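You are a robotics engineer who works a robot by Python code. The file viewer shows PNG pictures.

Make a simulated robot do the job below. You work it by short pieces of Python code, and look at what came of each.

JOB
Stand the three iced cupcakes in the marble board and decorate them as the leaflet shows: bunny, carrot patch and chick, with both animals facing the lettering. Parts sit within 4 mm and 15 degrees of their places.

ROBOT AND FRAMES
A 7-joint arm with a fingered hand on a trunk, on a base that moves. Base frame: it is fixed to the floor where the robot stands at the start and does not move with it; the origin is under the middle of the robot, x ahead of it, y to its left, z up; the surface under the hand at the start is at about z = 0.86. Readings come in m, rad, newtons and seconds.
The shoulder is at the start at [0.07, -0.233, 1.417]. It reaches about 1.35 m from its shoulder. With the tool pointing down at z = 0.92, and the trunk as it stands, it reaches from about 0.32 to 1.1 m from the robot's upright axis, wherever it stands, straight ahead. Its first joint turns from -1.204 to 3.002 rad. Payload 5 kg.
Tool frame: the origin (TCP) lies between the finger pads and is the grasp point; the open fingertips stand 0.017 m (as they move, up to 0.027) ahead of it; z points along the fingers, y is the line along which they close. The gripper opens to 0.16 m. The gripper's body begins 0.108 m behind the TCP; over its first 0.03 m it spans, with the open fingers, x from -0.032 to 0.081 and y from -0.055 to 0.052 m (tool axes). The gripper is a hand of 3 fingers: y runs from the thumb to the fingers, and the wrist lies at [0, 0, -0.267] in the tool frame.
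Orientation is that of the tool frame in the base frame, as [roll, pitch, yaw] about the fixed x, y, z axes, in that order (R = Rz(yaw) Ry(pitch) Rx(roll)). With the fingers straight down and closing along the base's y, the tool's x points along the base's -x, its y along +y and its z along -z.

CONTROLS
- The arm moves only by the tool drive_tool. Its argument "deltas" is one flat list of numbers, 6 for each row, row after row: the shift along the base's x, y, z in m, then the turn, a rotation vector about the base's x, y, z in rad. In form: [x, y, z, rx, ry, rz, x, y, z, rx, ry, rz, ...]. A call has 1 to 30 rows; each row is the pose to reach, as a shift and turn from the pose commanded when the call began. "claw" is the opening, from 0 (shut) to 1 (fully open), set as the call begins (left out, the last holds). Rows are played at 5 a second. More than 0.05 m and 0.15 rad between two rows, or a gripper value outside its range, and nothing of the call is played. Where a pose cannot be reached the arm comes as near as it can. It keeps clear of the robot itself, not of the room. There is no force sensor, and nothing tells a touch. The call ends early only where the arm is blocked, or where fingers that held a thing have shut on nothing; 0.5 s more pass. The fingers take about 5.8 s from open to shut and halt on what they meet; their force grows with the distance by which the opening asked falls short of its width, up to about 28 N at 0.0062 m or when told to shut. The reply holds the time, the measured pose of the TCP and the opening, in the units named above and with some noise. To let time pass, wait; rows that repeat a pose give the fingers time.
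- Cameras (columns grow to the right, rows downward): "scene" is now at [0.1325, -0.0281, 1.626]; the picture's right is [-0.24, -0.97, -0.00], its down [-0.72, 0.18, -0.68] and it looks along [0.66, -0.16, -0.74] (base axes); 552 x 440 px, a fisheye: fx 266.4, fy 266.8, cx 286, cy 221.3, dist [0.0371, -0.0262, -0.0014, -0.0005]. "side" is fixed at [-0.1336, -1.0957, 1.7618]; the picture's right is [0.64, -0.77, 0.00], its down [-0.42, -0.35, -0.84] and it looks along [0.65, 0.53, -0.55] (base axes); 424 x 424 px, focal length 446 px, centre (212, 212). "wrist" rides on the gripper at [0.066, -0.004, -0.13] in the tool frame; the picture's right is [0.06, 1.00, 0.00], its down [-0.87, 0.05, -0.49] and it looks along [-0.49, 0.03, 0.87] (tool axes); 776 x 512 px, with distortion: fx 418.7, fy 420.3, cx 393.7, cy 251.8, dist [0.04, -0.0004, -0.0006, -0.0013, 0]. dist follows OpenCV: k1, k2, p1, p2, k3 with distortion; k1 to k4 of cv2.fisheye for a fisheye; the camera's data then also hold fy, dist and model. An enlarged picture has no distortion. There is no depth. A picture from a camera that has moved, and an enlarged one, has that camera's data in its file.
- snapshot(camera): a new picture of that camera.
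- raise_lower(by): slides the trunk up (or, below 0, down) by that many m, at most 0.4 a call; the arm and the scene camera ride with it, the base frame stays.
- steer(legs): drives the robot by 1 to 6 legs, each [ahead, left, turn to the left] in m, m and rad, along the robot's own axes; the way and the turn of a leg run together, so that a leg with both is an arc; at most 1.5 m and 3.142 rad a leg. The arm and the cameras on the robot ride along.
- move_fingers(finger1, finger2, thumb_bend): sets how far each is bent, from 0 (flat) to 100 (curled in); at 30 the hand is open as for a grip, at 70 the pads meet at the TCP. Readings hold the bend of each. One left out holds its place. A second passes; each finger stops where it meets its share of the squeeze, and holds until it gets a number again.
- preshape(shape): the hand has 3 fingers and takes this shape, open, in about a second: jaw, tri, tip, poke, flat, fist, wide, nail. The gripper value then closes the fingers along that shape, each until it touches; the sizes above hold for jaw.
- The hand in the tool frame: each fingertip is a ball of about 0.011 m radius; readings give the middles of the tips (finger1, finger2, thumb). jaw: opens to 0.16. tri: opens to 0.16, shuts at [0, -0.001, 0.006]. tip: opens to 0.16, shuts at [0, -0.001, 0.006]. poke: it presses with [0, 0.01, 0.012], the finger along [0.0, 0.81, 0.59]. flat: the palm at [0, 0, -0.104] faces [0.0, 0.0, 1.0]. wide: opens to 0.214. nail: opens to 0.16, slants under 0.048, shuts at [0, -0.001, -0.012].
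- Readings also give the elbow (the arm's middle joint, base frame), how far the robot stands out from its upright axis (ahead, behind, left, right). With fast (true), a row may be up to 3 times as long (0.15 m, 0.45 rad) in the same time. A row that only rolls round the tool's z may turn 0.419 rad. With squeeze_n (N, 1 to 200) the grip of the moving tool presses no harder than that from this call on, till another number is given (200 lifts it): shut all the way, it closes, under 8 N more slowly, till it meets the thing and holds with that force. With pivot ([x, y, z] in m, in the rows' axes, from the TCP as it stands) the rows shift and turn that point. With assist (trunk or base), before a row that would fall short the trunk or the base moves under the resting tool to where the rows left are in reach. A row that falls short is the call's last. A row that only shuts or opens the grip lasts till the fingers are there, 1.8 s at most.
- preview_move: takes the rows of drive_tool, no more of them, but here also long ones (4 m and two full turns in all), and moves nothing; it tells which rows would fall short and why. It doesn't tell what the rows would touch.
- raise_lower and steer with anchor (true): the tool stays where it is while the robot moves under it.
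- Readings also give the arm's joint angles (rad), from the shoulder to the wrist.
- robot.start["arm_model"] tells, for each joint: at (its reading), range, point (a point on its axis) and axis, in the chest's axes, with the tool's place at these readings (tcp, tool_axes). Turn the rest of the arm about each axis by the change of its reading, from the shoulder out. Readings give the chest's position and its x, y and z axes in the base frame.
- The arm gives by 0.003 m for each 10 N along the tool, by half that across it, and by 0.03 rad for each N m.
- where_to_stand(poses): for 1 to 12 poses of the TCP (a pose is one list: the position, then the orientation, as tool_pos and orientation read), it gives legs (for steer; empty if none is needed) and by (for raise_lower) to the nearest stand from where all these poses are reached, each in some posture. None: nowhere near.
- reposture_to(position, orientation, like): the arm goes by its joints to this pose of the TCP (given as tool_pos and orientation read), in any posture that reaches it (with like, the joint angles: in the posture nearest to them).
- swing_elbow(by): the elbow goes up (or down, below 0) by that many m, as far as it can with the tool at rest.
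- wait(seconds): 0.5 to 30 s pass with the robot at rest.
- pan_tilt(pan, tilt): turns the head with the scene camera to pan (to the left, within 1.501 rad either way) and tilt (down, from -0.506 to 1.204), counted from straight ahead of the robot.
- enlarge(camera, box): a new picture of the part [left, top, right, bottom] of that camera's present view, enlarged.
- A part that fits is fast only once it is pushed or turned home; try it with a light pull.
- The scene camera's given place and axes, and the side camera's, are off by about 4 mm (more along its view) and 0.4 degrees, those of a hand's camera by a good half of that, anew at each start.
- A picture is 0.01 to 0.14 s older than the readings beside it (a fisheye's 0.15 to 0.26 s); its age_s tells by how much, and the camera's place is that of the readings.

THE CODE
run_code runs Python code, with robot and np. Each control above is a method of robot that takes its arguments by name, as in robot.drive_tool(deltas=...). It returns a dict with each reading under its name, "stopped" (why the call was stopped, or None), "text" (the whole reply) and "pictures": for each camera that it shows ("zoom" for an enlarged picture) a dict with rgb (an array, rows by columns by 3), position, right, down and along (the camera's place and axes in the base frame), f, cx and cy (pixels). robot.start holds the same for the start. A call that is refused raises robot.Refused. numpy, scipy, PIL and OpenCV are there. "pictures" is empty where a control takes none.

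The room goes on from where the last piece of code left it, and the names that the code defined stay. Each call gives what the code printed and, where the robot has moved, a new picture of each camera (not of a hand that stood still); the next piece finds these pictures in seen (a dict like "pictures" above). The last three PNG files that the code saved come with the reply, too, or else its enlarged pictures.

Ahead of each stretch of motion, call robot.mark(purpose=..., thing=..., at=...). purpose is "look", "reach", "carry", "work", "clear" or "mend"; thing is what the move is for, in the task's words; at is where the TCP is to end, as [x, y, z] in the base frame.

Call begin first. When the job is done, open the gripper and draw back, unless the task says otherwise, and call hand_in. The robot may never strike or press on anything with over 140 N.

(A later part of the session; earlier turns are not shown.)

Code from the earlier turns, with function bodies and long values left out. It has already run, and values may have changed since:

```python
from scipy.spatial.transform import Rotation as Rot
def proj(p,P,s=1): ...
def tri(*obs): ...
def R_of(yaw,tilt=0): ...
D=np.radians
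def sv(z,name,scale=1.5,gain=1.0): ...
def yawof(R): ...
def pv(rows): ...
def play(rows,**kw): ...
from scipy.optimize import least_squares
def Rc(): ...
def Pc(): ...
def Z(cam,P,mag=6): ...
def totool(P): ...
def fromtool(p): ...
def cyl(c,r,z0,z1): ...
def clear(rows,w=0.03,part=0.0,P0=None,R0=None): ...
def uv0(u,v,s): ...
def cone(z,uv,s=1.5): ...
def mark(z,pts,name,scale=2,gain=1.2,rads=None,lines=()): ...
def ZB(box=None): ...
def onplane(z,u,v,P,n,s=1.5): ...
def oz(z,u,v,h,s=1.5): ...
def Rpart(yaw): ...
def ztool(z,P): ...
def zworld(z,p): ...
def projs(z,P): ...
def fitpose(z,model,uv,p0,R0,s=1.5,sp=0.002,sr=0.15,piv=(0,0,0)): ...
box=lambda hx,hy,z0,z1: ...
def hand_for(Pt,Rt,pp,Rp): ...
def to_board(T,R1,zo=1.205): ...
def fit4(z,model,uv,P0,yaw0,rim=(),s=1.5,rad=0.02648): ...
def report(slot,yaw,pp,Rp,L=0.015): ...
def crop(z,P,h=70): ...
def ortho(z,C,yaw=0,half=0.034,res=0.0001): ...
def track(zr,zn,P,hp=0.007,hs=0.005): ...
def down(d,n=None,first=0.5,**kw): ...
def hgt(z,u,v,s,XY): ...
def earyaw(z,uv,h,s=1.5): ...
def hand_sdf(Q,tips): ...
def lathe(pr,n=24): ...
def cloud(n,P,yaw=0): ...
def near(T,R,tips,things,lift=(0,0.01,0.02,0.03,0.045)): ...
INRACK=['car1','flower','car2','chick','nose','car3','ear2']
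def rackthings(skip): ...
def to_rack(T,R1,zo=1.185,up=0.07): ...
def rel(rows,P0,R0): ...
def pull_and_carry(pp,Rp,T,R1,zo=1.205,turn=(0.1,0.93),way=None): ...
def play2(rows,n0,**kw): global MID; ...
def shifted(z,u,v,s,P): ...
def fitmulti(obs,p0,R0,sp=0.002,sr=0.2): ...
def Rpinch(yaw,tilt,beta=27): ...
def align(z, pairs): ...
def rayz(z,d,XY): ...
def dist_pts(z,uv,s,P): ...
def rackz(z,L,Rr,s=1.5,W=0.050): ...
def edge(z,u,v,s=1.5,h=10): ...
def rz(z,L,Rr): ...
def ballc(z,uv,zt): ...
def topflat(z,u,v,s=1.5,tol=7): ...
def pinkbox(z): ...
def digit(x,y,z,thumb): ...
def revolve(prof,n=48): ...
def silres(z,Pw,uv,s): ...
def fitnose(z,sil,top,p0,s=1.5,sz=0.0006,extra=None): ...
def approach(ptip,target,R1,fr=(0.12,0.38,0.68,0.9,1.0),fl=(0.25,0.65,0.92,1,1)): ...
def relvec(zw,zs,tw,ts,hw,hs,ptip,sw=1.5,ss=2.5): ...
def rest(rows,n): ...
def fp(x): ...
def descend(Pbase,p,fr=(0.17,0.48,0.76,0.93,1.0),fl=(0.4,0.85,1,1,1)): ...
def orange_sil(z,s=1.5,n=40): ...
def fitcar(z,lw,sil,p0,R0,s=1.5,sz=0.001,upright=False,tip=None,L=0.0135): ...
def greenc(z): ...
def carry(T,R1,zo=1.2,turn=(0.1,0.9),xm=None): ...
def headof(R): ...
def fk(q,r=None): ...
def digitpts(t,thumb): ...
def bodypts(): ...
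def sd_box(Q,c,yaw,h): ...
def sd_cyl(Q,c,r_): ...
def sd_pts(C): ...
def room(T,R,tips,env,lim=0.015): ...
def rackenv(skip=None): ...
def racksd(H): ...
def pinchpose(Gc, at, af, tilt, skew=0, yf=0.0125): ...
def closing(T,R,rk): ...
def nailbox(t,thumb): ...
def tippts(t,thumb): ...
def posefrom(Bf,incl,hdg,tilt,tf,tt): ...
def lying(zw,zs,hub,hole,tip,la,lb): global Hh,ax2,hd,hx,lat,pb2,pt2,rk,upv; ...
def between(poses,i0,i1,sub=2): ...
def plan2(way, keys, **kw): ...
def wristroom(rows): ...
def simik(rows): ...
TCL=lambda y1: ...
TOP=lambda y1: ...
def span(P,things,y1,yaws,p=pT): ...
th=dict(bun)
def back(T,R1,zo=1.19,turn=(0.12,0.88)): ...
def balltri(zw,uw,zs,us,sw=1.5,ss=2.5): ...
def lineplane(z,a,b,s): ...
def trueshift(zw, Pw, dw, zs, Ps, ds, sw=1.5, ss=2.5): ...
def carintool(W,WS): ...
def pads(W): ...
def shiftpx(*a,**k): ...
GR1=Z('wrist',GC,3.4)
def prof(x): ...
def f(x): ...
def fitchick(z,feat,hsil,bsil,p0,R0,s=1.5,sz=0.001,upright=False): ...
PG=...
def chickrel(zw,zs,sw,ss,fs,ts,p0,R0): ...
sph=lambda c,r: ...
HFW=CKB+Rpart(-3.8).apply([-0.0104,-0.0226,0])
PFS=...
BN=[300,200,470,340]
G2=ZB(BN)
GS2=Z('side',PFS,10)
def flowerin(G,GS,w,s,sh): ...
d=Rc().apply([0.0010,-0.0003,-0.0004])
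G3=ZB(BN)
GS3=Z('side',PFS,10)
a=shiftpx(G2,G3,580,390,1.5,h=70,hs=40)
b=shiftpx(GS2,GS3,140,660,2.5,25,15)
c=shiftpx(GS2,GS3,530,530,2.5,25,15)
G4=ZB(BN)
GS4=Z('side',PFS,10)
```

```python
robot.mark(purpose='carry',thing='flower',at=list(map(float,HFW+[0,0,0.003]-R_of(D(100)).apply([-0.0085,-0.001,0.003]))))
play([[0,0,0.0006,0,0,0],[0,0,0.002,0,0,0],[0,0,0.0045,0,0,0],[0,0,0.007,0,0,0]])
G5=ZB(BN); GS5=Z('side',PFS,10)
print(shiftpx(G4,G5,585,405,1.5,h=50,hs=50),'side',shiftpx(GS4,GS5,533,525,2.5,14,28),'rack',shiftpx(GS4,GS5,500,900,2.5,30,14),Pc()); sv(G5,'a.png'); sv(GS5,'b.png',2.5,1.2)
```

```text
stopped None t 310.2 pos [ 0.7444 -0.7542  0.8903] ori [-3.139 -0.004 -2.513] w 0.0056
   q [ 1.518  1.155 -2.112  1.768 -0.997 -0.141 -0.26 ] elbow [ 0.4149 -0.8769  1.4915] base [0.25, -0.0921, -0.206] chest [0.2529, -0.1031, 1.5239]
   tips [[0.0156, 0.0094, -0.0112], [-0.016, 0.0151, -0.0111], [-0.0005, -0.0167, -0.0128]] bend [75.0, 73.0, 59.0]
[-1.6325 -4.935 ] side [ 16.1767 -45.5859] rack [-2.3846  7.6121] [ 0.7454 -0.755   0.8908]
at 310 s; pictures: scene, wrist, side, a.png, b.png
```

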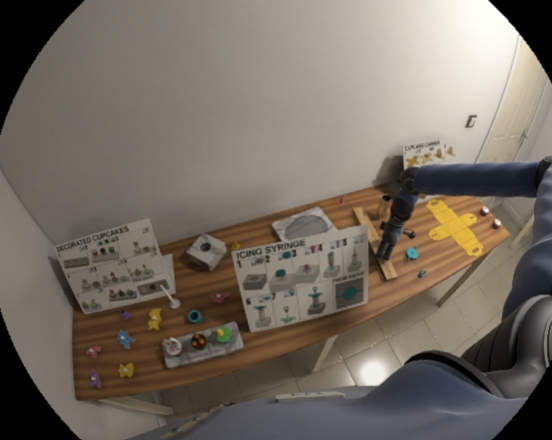

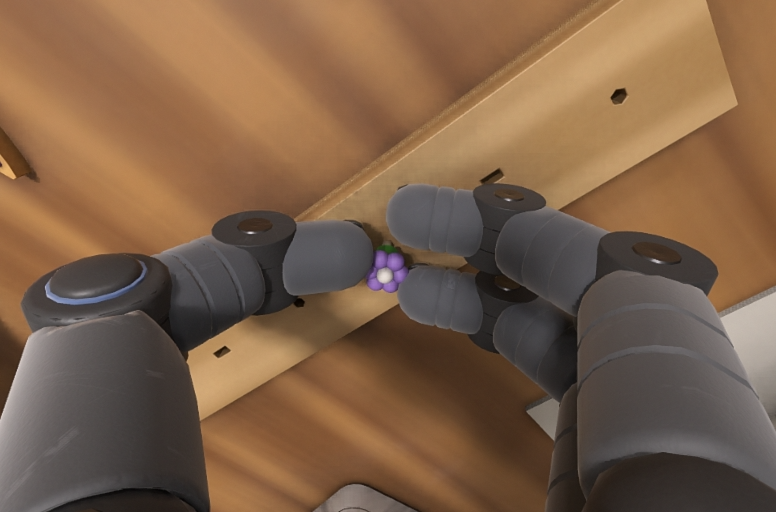

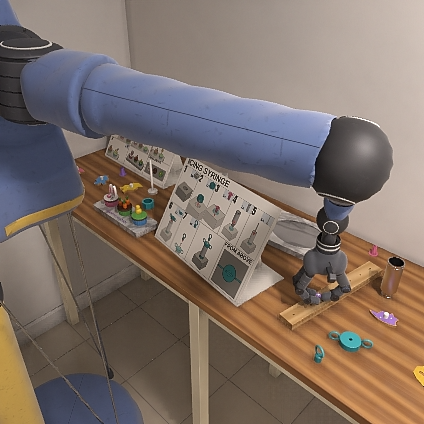

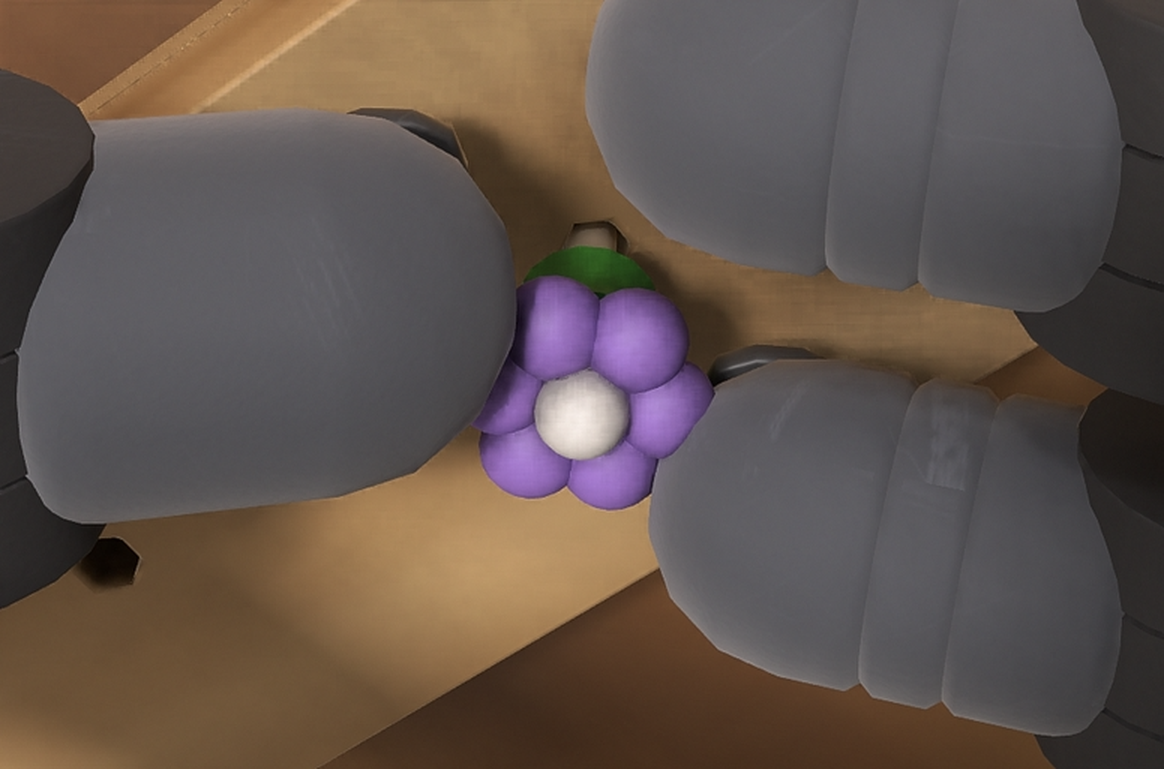

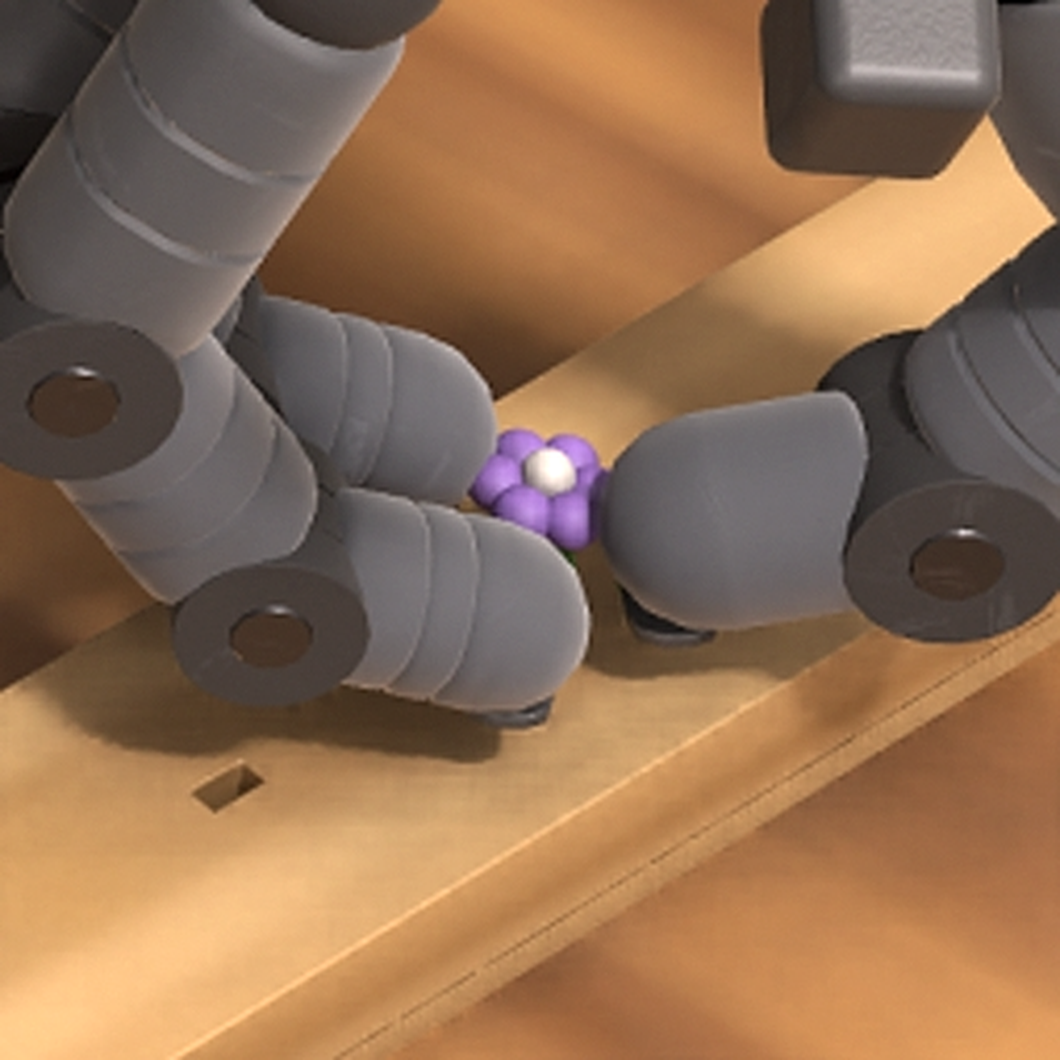

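```python
s=Rc().apply([0,0.0005,0])
play([np.r_[s*0.7+[0,0,0.001],0,0,0],np.r_[s+[0,0,0.0035],0,0,0],np.r_[s+[0,0,0.006],0,0,0]])
G6=ZB(BN); GS6=Z('side',PFS,10)
print(shiftpx(G5,G6,585,405,1.5,h=50,hs=50),'side',shiftpx(GS5,GS6,549,480,2.5,14,28),'rack',shiftpx(GS5,GS6,228,788,2.5,17,14),Pc()); sv(G6,'a.png'); sv(GS6,'b.png',2.5,1.2)
```

```text
stopped None t 311.2 pos [ 0.7441 -0.7527  0.8955] ori [-3.139 -0.003 -2.512] w 0.0057
   q [ 1.525  1.162 -2.108  1.777 -1.007 -0.141 -0.258] elbow [ 0.4082 -0.88    1.4913] base [0.25, -0.0921, -0.206] chest [0.2528, -0.1029, 1.5239]
   tips [[0.0156, 0.0094, -0.0112], [-0.0144, 0.0142, -0.0116], [-0.0005, -0.0167, -0.0128]] bend [75.0, 73.0, 59.0]
[-0.9369  3.6916] side [  5.5142 -37.4364] rack [0.7111 0.8921] [ 0.7439 -0.7551  0.8972]
at 311 s; pictures: scene, wrist, side, a.png, b.png
```

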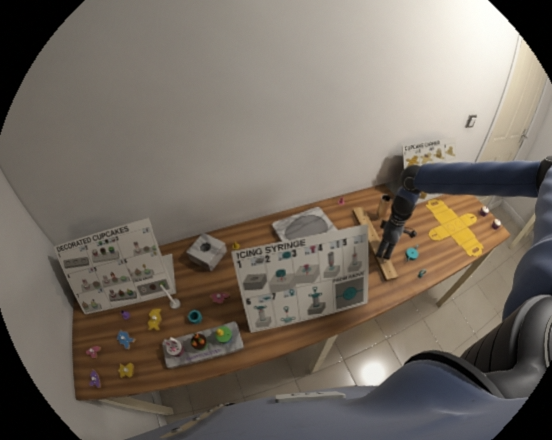

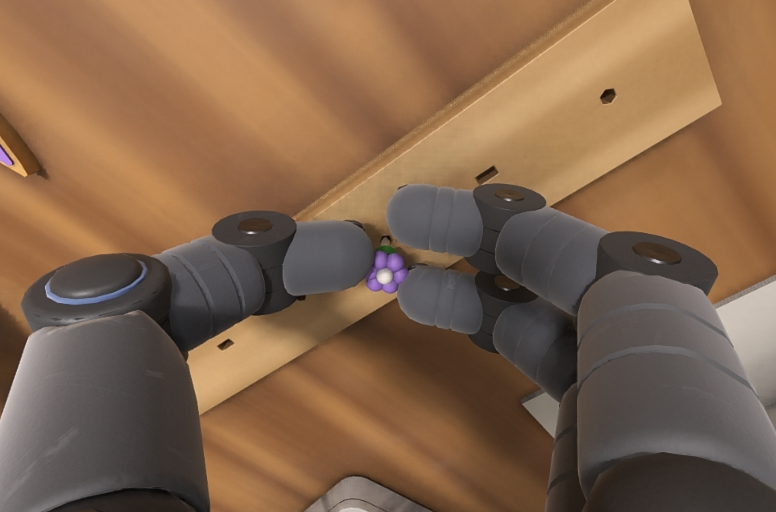

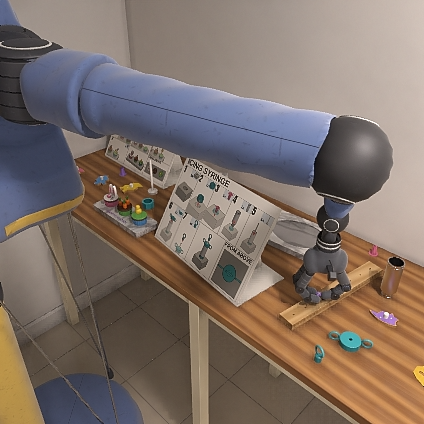

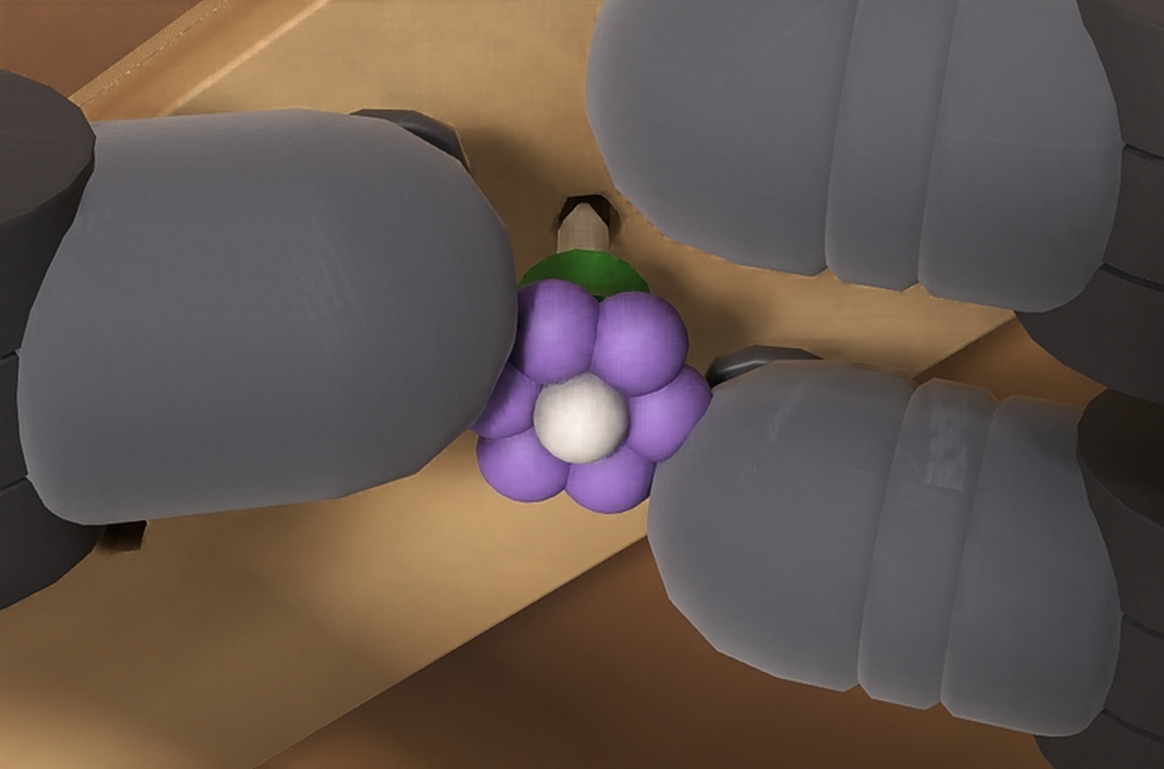

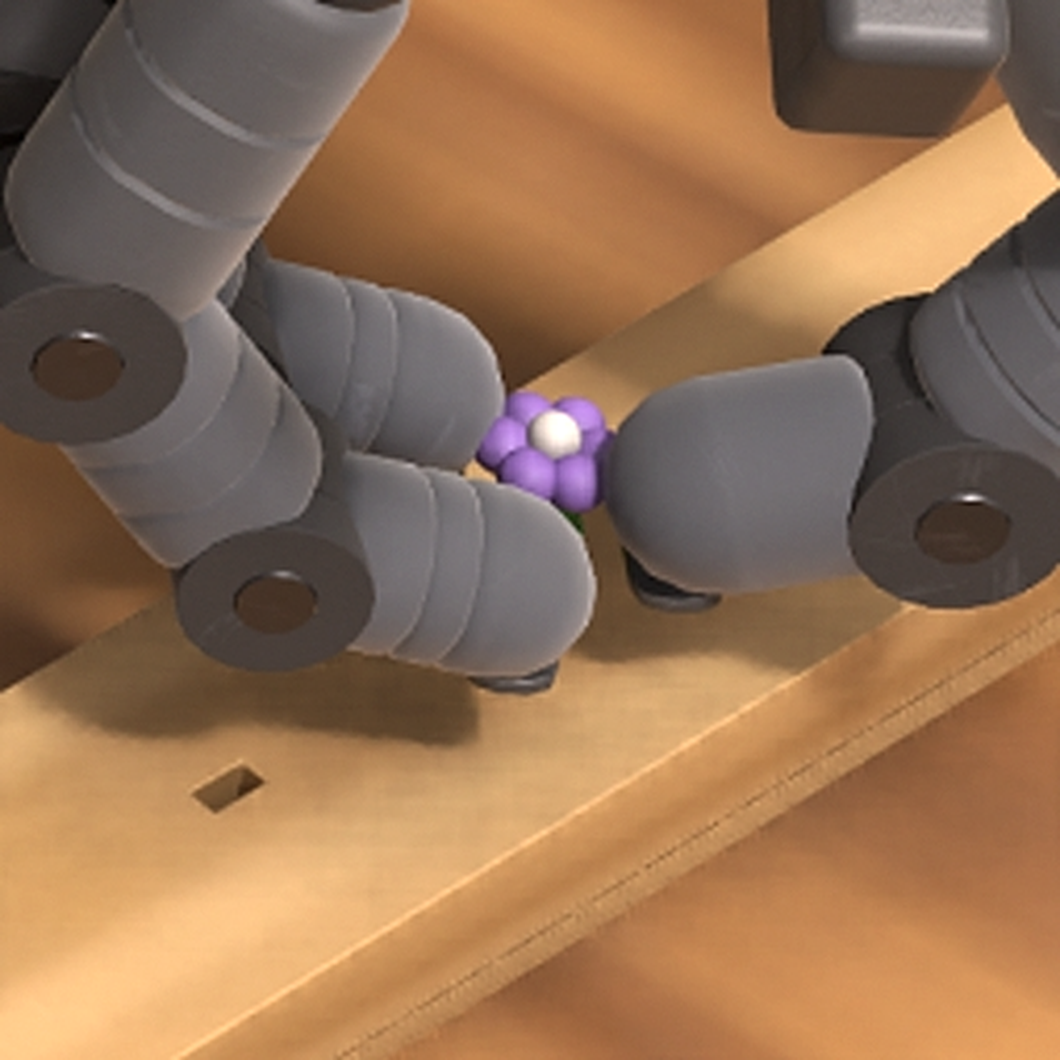

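```python
def fitflower(z,pet,cen,tip,p0,R0,s=1.5,sz=0.0003,L=0.015):
    def f(x):
        R=Rot.from_rotvec(x[3:]*1e-2)*R0; p=p0+x[:3]*1e-3; W=lambda v:proj(z,zworld(z,R.apply(v)+p)); e=[]
        for i,q in pet.items(): e+=list(W([0.0053*np.cos(D(60*i)),0.0053*np.sin(D(60*i)),0.0106])-np.array(uv0(*q,s)))
        e+=list(W([0,0,0.0132])-np.array(uv0(*cen,s)))+list(2*(W([0,0,-L])-np.array(uv0(*tip,s))))
        return np.r_[e,x[2]*1e-3/sz]
    o=least_squares(f,np.zeros(6),jac='3-point'); R=Rot.from_rotvec(o.x[3:]*1e-2)*R0; p=p0+o.x[:3]*1e-3
    print('base',np.round(p*1000,1),'up(world)',np.round((z['R']*R).apply([0,0,1]),3),'petal heading',round(headof(z['R']*R),1),'rms',np.sqrt(np.mean(o.fun**2)).round(2)); return p,R
pet={0:(523,456),1:(610,467),2:(670,413),3:(641,342),4:(551,330)}
pf,Rf=fitflower(G6,pet,(580,418),(585,204),np.array([-0.0088,-0.0013,0.0032]),Rc().inv()*Rpart(1))
tC=[(0.015,0.009,-0.012),(-0.015,0.0142,-0.012),(0,-0.0167,-0.013)]; tO=[(0.015,0.020,-0.012),(-0.015,0.020,-0.012),(0,-0.022,-0.013)]
for y in list(range(60,80,3))+list(range(102,122,3)):
    R=R_of(D(y)); print(y,round((headof(Rc()*Rf)+y-yawof(Rc())-25.5+30)%60-30,1),[min(min(near(HFW+[0,0,h]-R.apply([-0.0075,-0.0008,0]),R,t_,th,lift=(0,0.005,0.01,0.02,0.03)).values()) for t_ in (tC,tO)) for h in (0.003,0.008,0.012)])
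```

```text
base [-8.5 -1.6  2.6] up(world) [0.01  0.025 1.   ] petal heading -1.6 rms 2.09
60 -3.1 [1.7, 1.8, 1.8]
63 -0.1 [2.5, 2.6, 2.6]
66 2.9 [3.4, 3.5, 3.5]
69 5.9 [4.2, 4.4, 4.4]
72 8.9 [5.0, 5.2, 5.3]
75 11.9 [5.8, 6.1, 6.1]
78 14.9 [6.6, 7.0, 7.0]
102 -21.1 [3.4, 5.7, 7.4]
105 -18.1 [2.6, 5.0, 6.6]
108 -15.1 [1.9, 4.2, 5.7]
111 -12.1 [1.1, 3.4, 4.7]
114 -9.1 [0.3, 2.5, 3.7]
117 -6.1 [-0.4, 1.5, 2.8]
120 -3.1 [-1.4, 0.7, 1.8]
at 311 s; pictures: none, as the robot has not moved
```

```python
R1=R_of(D(72)); T=HFW+[0,0,0.032]-R1.apply(pf)
rows=carry(T,R1,zo=1.19)[1:]; rows[0,2]=0.005; print(len(rows)); t=pv(rows); c=clear(rows,0.04,0.02)
if 'fall short: row' not in t and c>0.02:
    play(rows); INRACK.remove('flower')
    G7=ZB(BN); sv(G7,'a.png',gain=1.3); GS7=Z('side',PG,14); sv(GS7,'b.png',2.5,1.3); GC7=Z('scene',PG,16); sv(GC7,'c.png',2,1.3)
```

```text
27
27 rows: every row is in reach
clearance {'syr': 0.038, 'cupl': 0.26, 'plunger': 0.211, 'barrel': 0.125}
stopped None t 317.6 pos [ 0.6888 -0.1062  0.9414] ori [ 3.14   0.004 -1.887] w 0.0057
   q [ 1.552  0.075 -2.126  2.147 -1.1   -0.311  0.534] elbow [ 0.8151 -0.4631  1.4935] base [0.25, -0.0921, -0.206] chest [0.255, -0.0967, 1.5258]
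   tips [[0.0156, 0.0094, -0.0112], [-0.0144, 0.0142, -0.0116], [-0.0005, -0.0167, -0.0128]] bend [75.0, 73.0, 59.0]
at 318 s; pictures: scene, wrist, side, a.png, b.png, c.png
```

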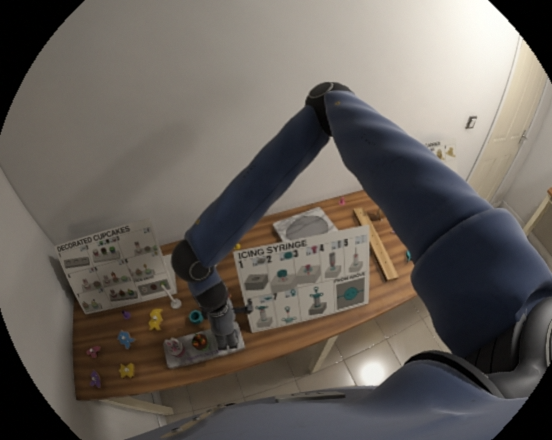

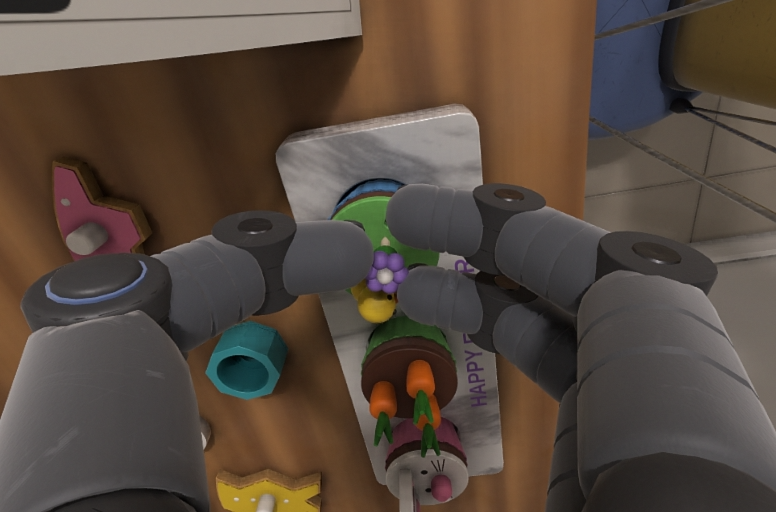

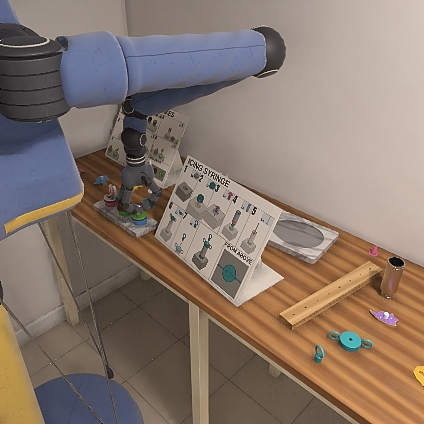

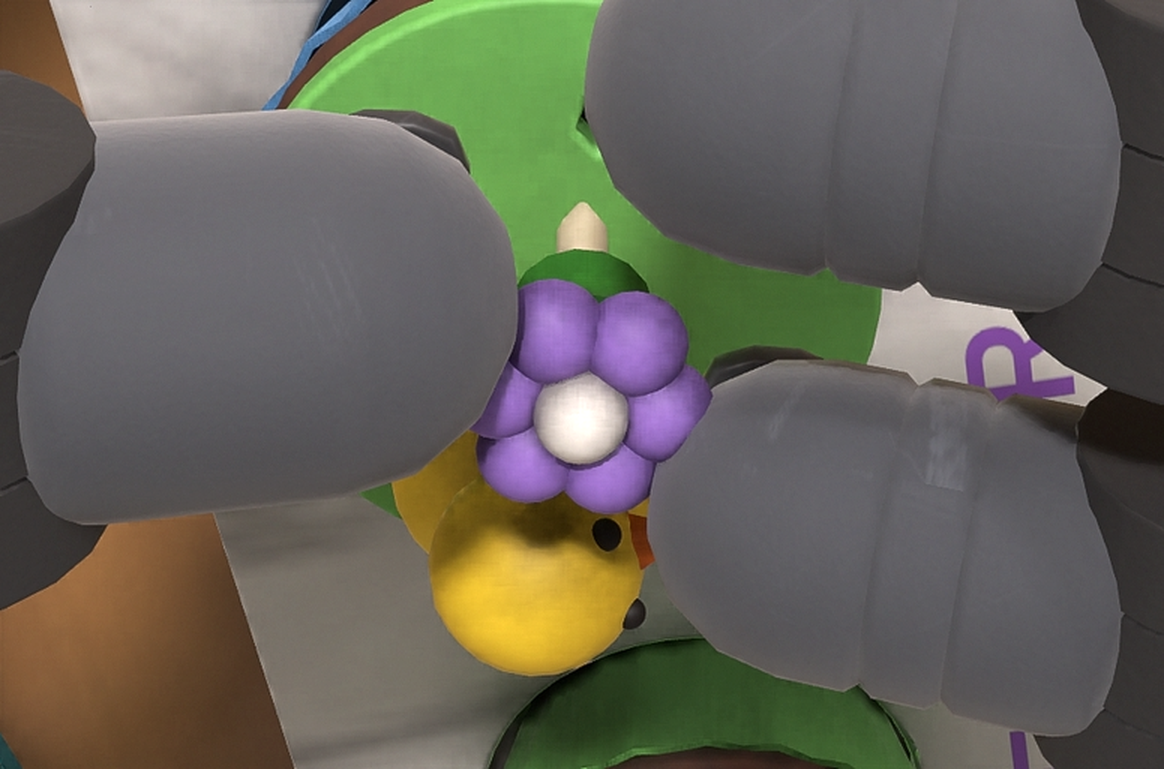

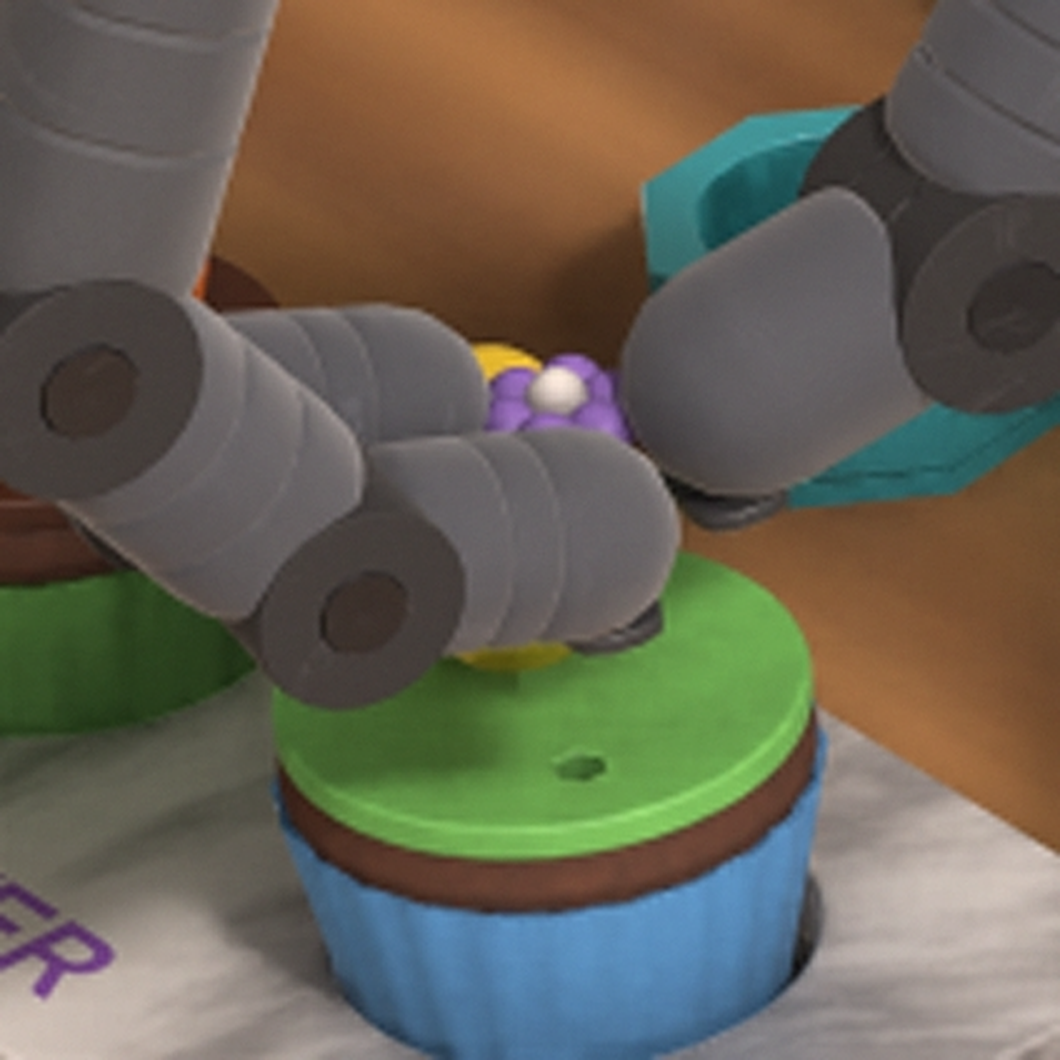

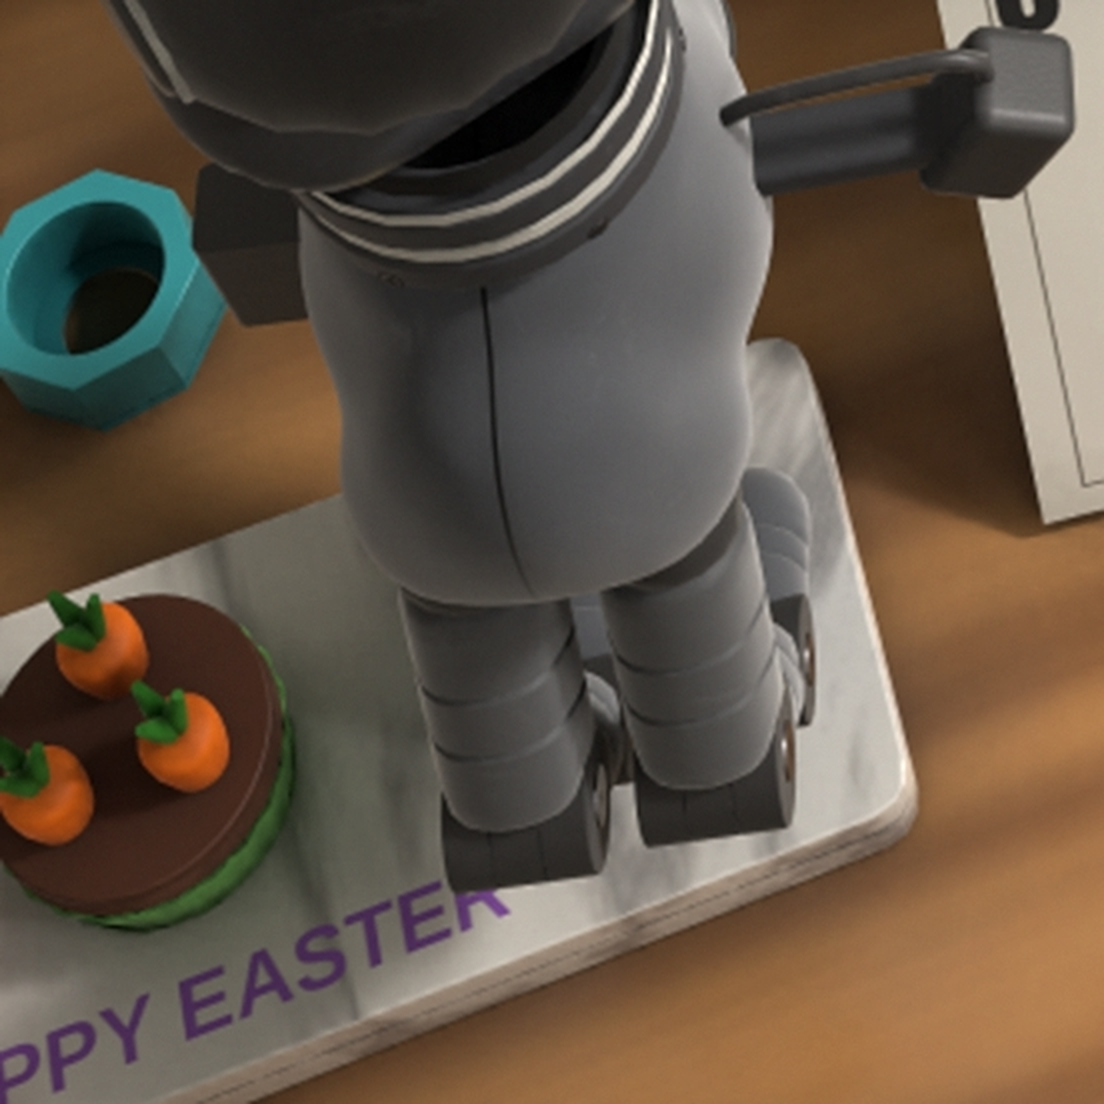

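```python
HV=np.array([oz(GR1,*q,0.9105) for q in [(403,174),(445,171),(475,210),(466,251),(424,252),(391,211)]]); HV-=HV.mean(0)
def holepx(z,v,which=np.argmin):
    P=oz(z,*v,0.910); off=np.array([(proj(z,P)-proj(z,P-h))*1.5 for h in HV]); i=which(off[:,0]); print(np.round(off)); return np.array(v)-off[i]
hw=holepx(G7,(574,131)); print(hw)
pf,Rf=fitflower(G7,pet,(580,418),(583,204),np.array([-0.0088,-0.0013,0.0032]),Rc().inv()*Rpart(35),sz=0.0001)
pcen=pf+Rf.apply([0,0,0.0132]); ptip=pf+Rf.apply([0,0,-0.015])
d=relvec(G7,GS7,(580,418),(558,392),hw,(580,768),pcen); d=d+Rc().apply(pcen-ptip); print('hole-tip',d*1000,'plane',(oz(G7,*hw,0.910)-fromtool(ptip))*1000)
print(proj(G7,fromtool(ptip))*1.5,proj(G7,fromtool(pcen))*1.5)
```

```text
[[ 12. -35.]
 [ 40.  -7.]
 [ 27.  28.]
 [-13.  37.]
 [-40.   7.]
 [-26. -30.]]
[613.7426 123.7385]
base [-8.8 -1.6  3.1] up(world) [-0.007  0.02   1.   ] petal heading 34.2 rms 2.16
align [[-0.7393  0.9647  0.4349]]
hole-tip mm [ -1.6778   0.6309 -42.9869] miss 0.11076388213710725 0.15293065825655752 hole [ 0.6901 -0.0989  0.91  ]
hole-tip [ -1.8869   1.186  -14.7931] plane [ -1.9807   1.1113 -14.7494]
[582.7456 204.2739] [581.7638 421.2892]
at 318 s; pictures: none, as the robot has not moved
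```

```python
Rn=Rot.from_rotvec([0.015,0.005,0])*Rc()
play(approach(ptip,fromtool(ptip)+[-0.0017,0.0008,-0.012],Rn,fr=(0.2,0.6,0.9,1),fl=(0.5,0.92,1,1)))
G8=ZB(BN); sv(G8,'a.png',gain=1.3); GS8=Z('side',PG,14); sv(GS8,'b.png',2.5,1.3); print(Pc())
```

```text
stopped None t 318.6 pos [ 0.6876 -0.1045  0.9322] ori [ 3.13   0.017 -1.885] w 0.0057
   q [ 1.534  0.082 -2.131  2.136 -1.082 -0.321  0.511] elbow [ 0.8153 -0.4665  1.4843] base [0.25, -0.0921, -0.206] chest [0.2552, -0.0969, 1.5258]
   tips [[0.0156, 0.0094, -0.0112], [-0.0144, 0.0142, -0.0116], [-0.0005, -0.0167, -0.0128]] bend [75.0, 73.0, 59.0]
[ 0.6866 -0.1063  0.9327]
at 319 s; pictures: scene, wrist, side, a.png, b.png
```

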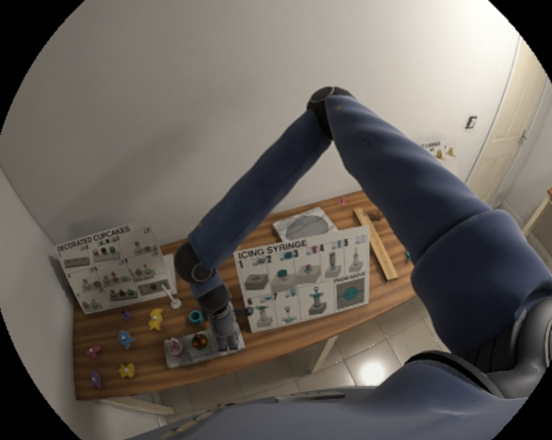

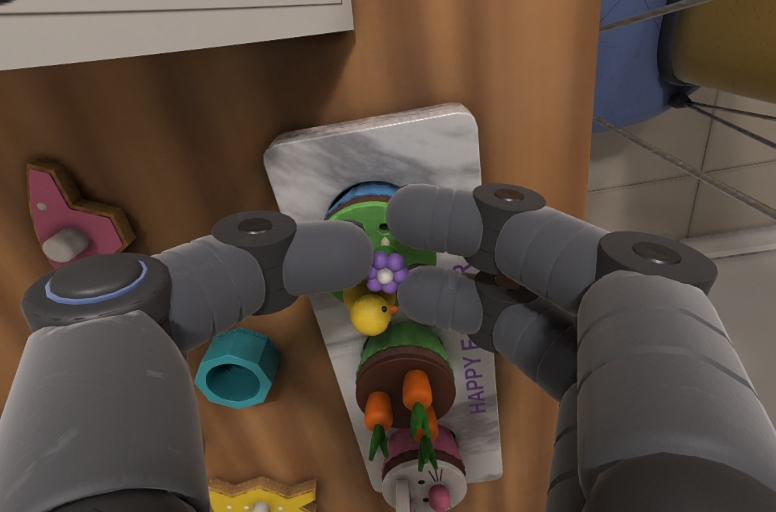

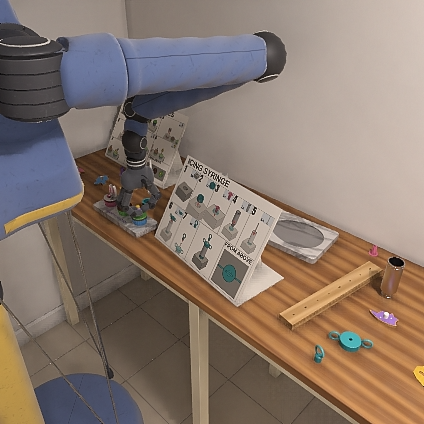

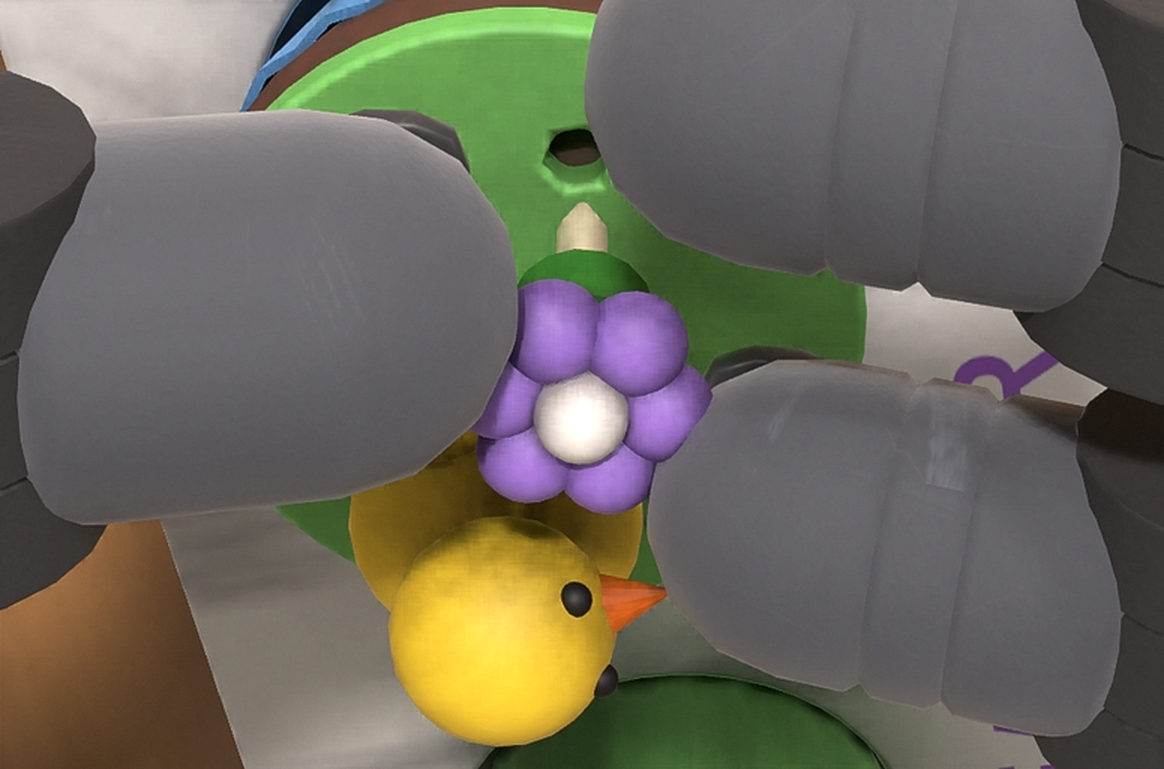

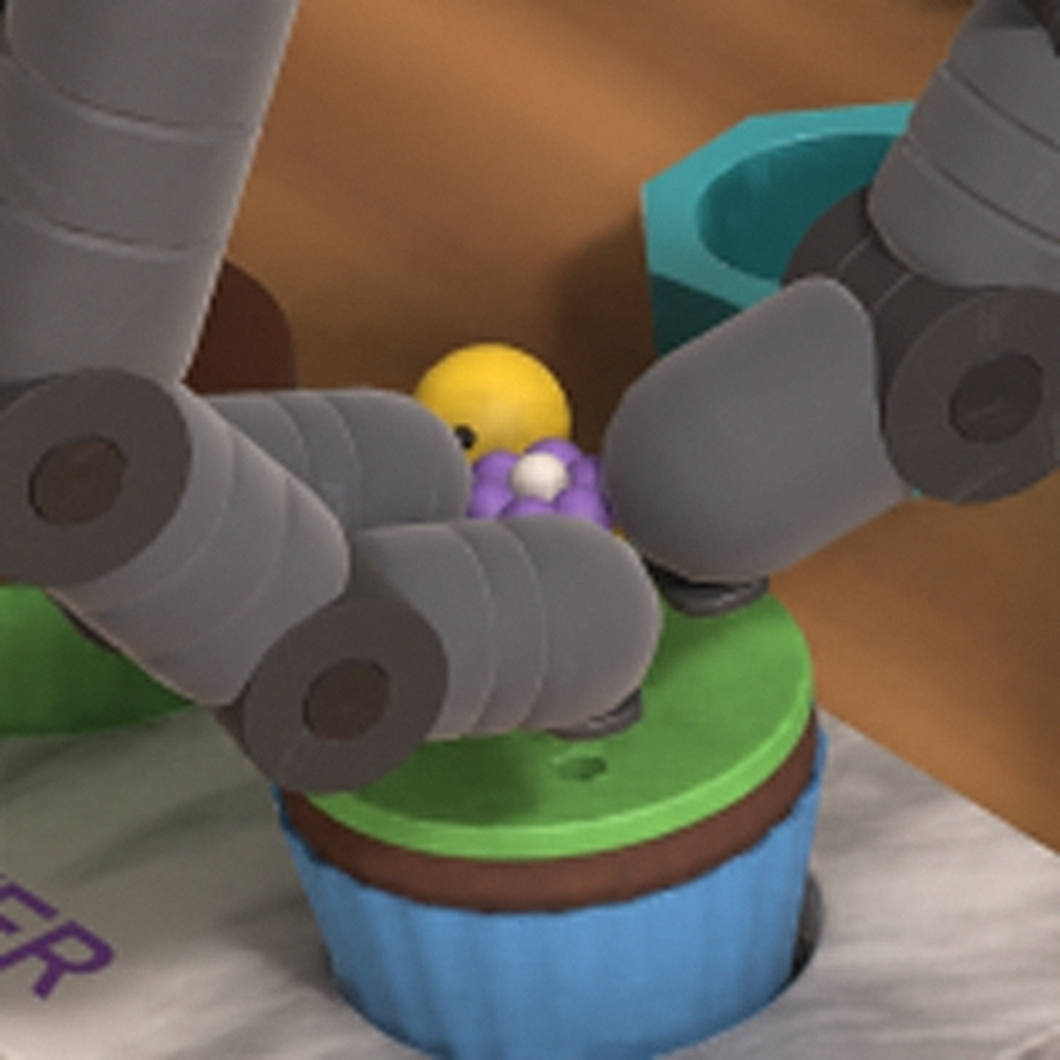

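```python
hw=(580,159)
d=relvec(G8,GS8,(580,418),(539,478),hw,(580,768),pcen); d=d+Rc().apply(pcen-ptip); print('hole-tip',d*1000,'plane',(oz(G8,*hw,0.910)-fromtool(ptip))*1000)
zh=fromtool(ptip)[2]+d[2]
bk=totool(oz(G8,667,594,zh+0.0247)); f2c=ballc(G8,[(770,363),(715,388),(670,445),(648,510),(668,590),(718,650)],-0.009)[0]/1000; print(bk*1000,f2c*1000,'gap beak-finger',np.linalg.norm((bk-f2c)[:2])*1000-10.1)
hd=totool(oz(G8,503,631,zh+0.0258)); print('gap body-finger',np.linalg.norm((hd-f2c)[:2])*1000-10.1-10.5)
```

```text
align [[0.0376 0.0991 0.1592]]
hole-tip mm [  0.0877  -1.3041 -33.1699] miss 0.1115573519817893 0.1787089961048065 hole [ 0.6908 -0.0998  0.9098]
hole-tip [ 0.0381 -1.1617 -4.9703] plane [-0.0979 -1.3213 -4.6988]
[-28.7159   5.4654  -1.2063] [-16.1827  13.6797  -9.    ] gap beak-finger 4.885139959067617
gap body-finger 4.371844603167402
at 319 s; pictures: none, as the robot has not moved
```

```python
play([np.r_[d[:2]*0.6,-0.0015,0,0,0],np.r_[d[:2]*0.8,-0.0045,0,0,0],np.r_[d[:2]*0.8,d[2]-0.004,0,0,0]])
G9=ZB(BN); GS9=Z('side',PG,14); b=shiftpx(G8,G9,585,405,1.5,h=50,hs=40); b2=shiftpx(G8,G9,590,275,1.5,h=22,hs=30); ch=shiftpx(GS8,GS9,495,375,2.5,18,10); print(b,b2,'chick',ch,Pc())
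if np.linalg.norm(b)<10 and np.linalg.norm(b2)<12 and np.linalg.norm(ch)<5:
    play([[0,0,-0.003,0,0,0],[0,0,-0.0063,0,0,0],[0,0,-0.0078,0,0,0]])
    G9=ZB(BN); GS9=Z('side',PG,14); print(shiftpx(G8,G9,585,405,1.5,h=50,hs=40),shiftpx(GS8,GS9,495,375,2.5,18,10),Pc())
sv(G9,'a.png',gain=1.3); sv(GS9,'b.png',2.5,gain=1.3)
```

```text
stopped None t 319.7 pos [ 0.6866 -0.1056  0.9213] ori [ 3.13   0.017 -1.885] w 0.0057
   q [ 1.518  0.084 -2.14   2.122 -1.075 -0.333  0.497] elbow [ 0.8136 -0.4686  1.4754] base [0.25, -0.0921, -0.206] chest [0.2551, -0.0968, 1.5258]
   tips [[0.0156, 0.0094, -0.0112], [-0.0144, 0.0142, -0.0116], [-0.0005, -0.0167, -0.0128]] bend [75.0, 73.0, 59.0]
[ 0.084  -0.0982] [ 0.4237 -0.9371] chick [0.2279 0.9302] [ 0.6869 -0.1077  0.9222]
stopped None t 320.6 pos [ 0.6868 -0.1059  0.9154] ori [ 3.13   0.017 -1.885] w 0.0055
   q [ 1.508  0.082 -2.145  2.114 -1.073 -0.342  0.492] elbow [ 0.8112 -0.4634  1.4679] base [0.25, -0.0921, -0.206] chest [0.2551, -0.0969, 1.5258]
   tips [[0.0156, 0.0094, -0.0112], [-0.0144, 0.0142, -0.0116], [-0.0005, -0.0167, -0.0128]] bend [75.0, 73.0, 59.0]
[ 0.1472 -0.2486] [0.6612 2.04  ] [ 0.6865 -0.1056  0.9152]
at 321 s; pictures: scene, wrist, side, a.png, b.png
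```

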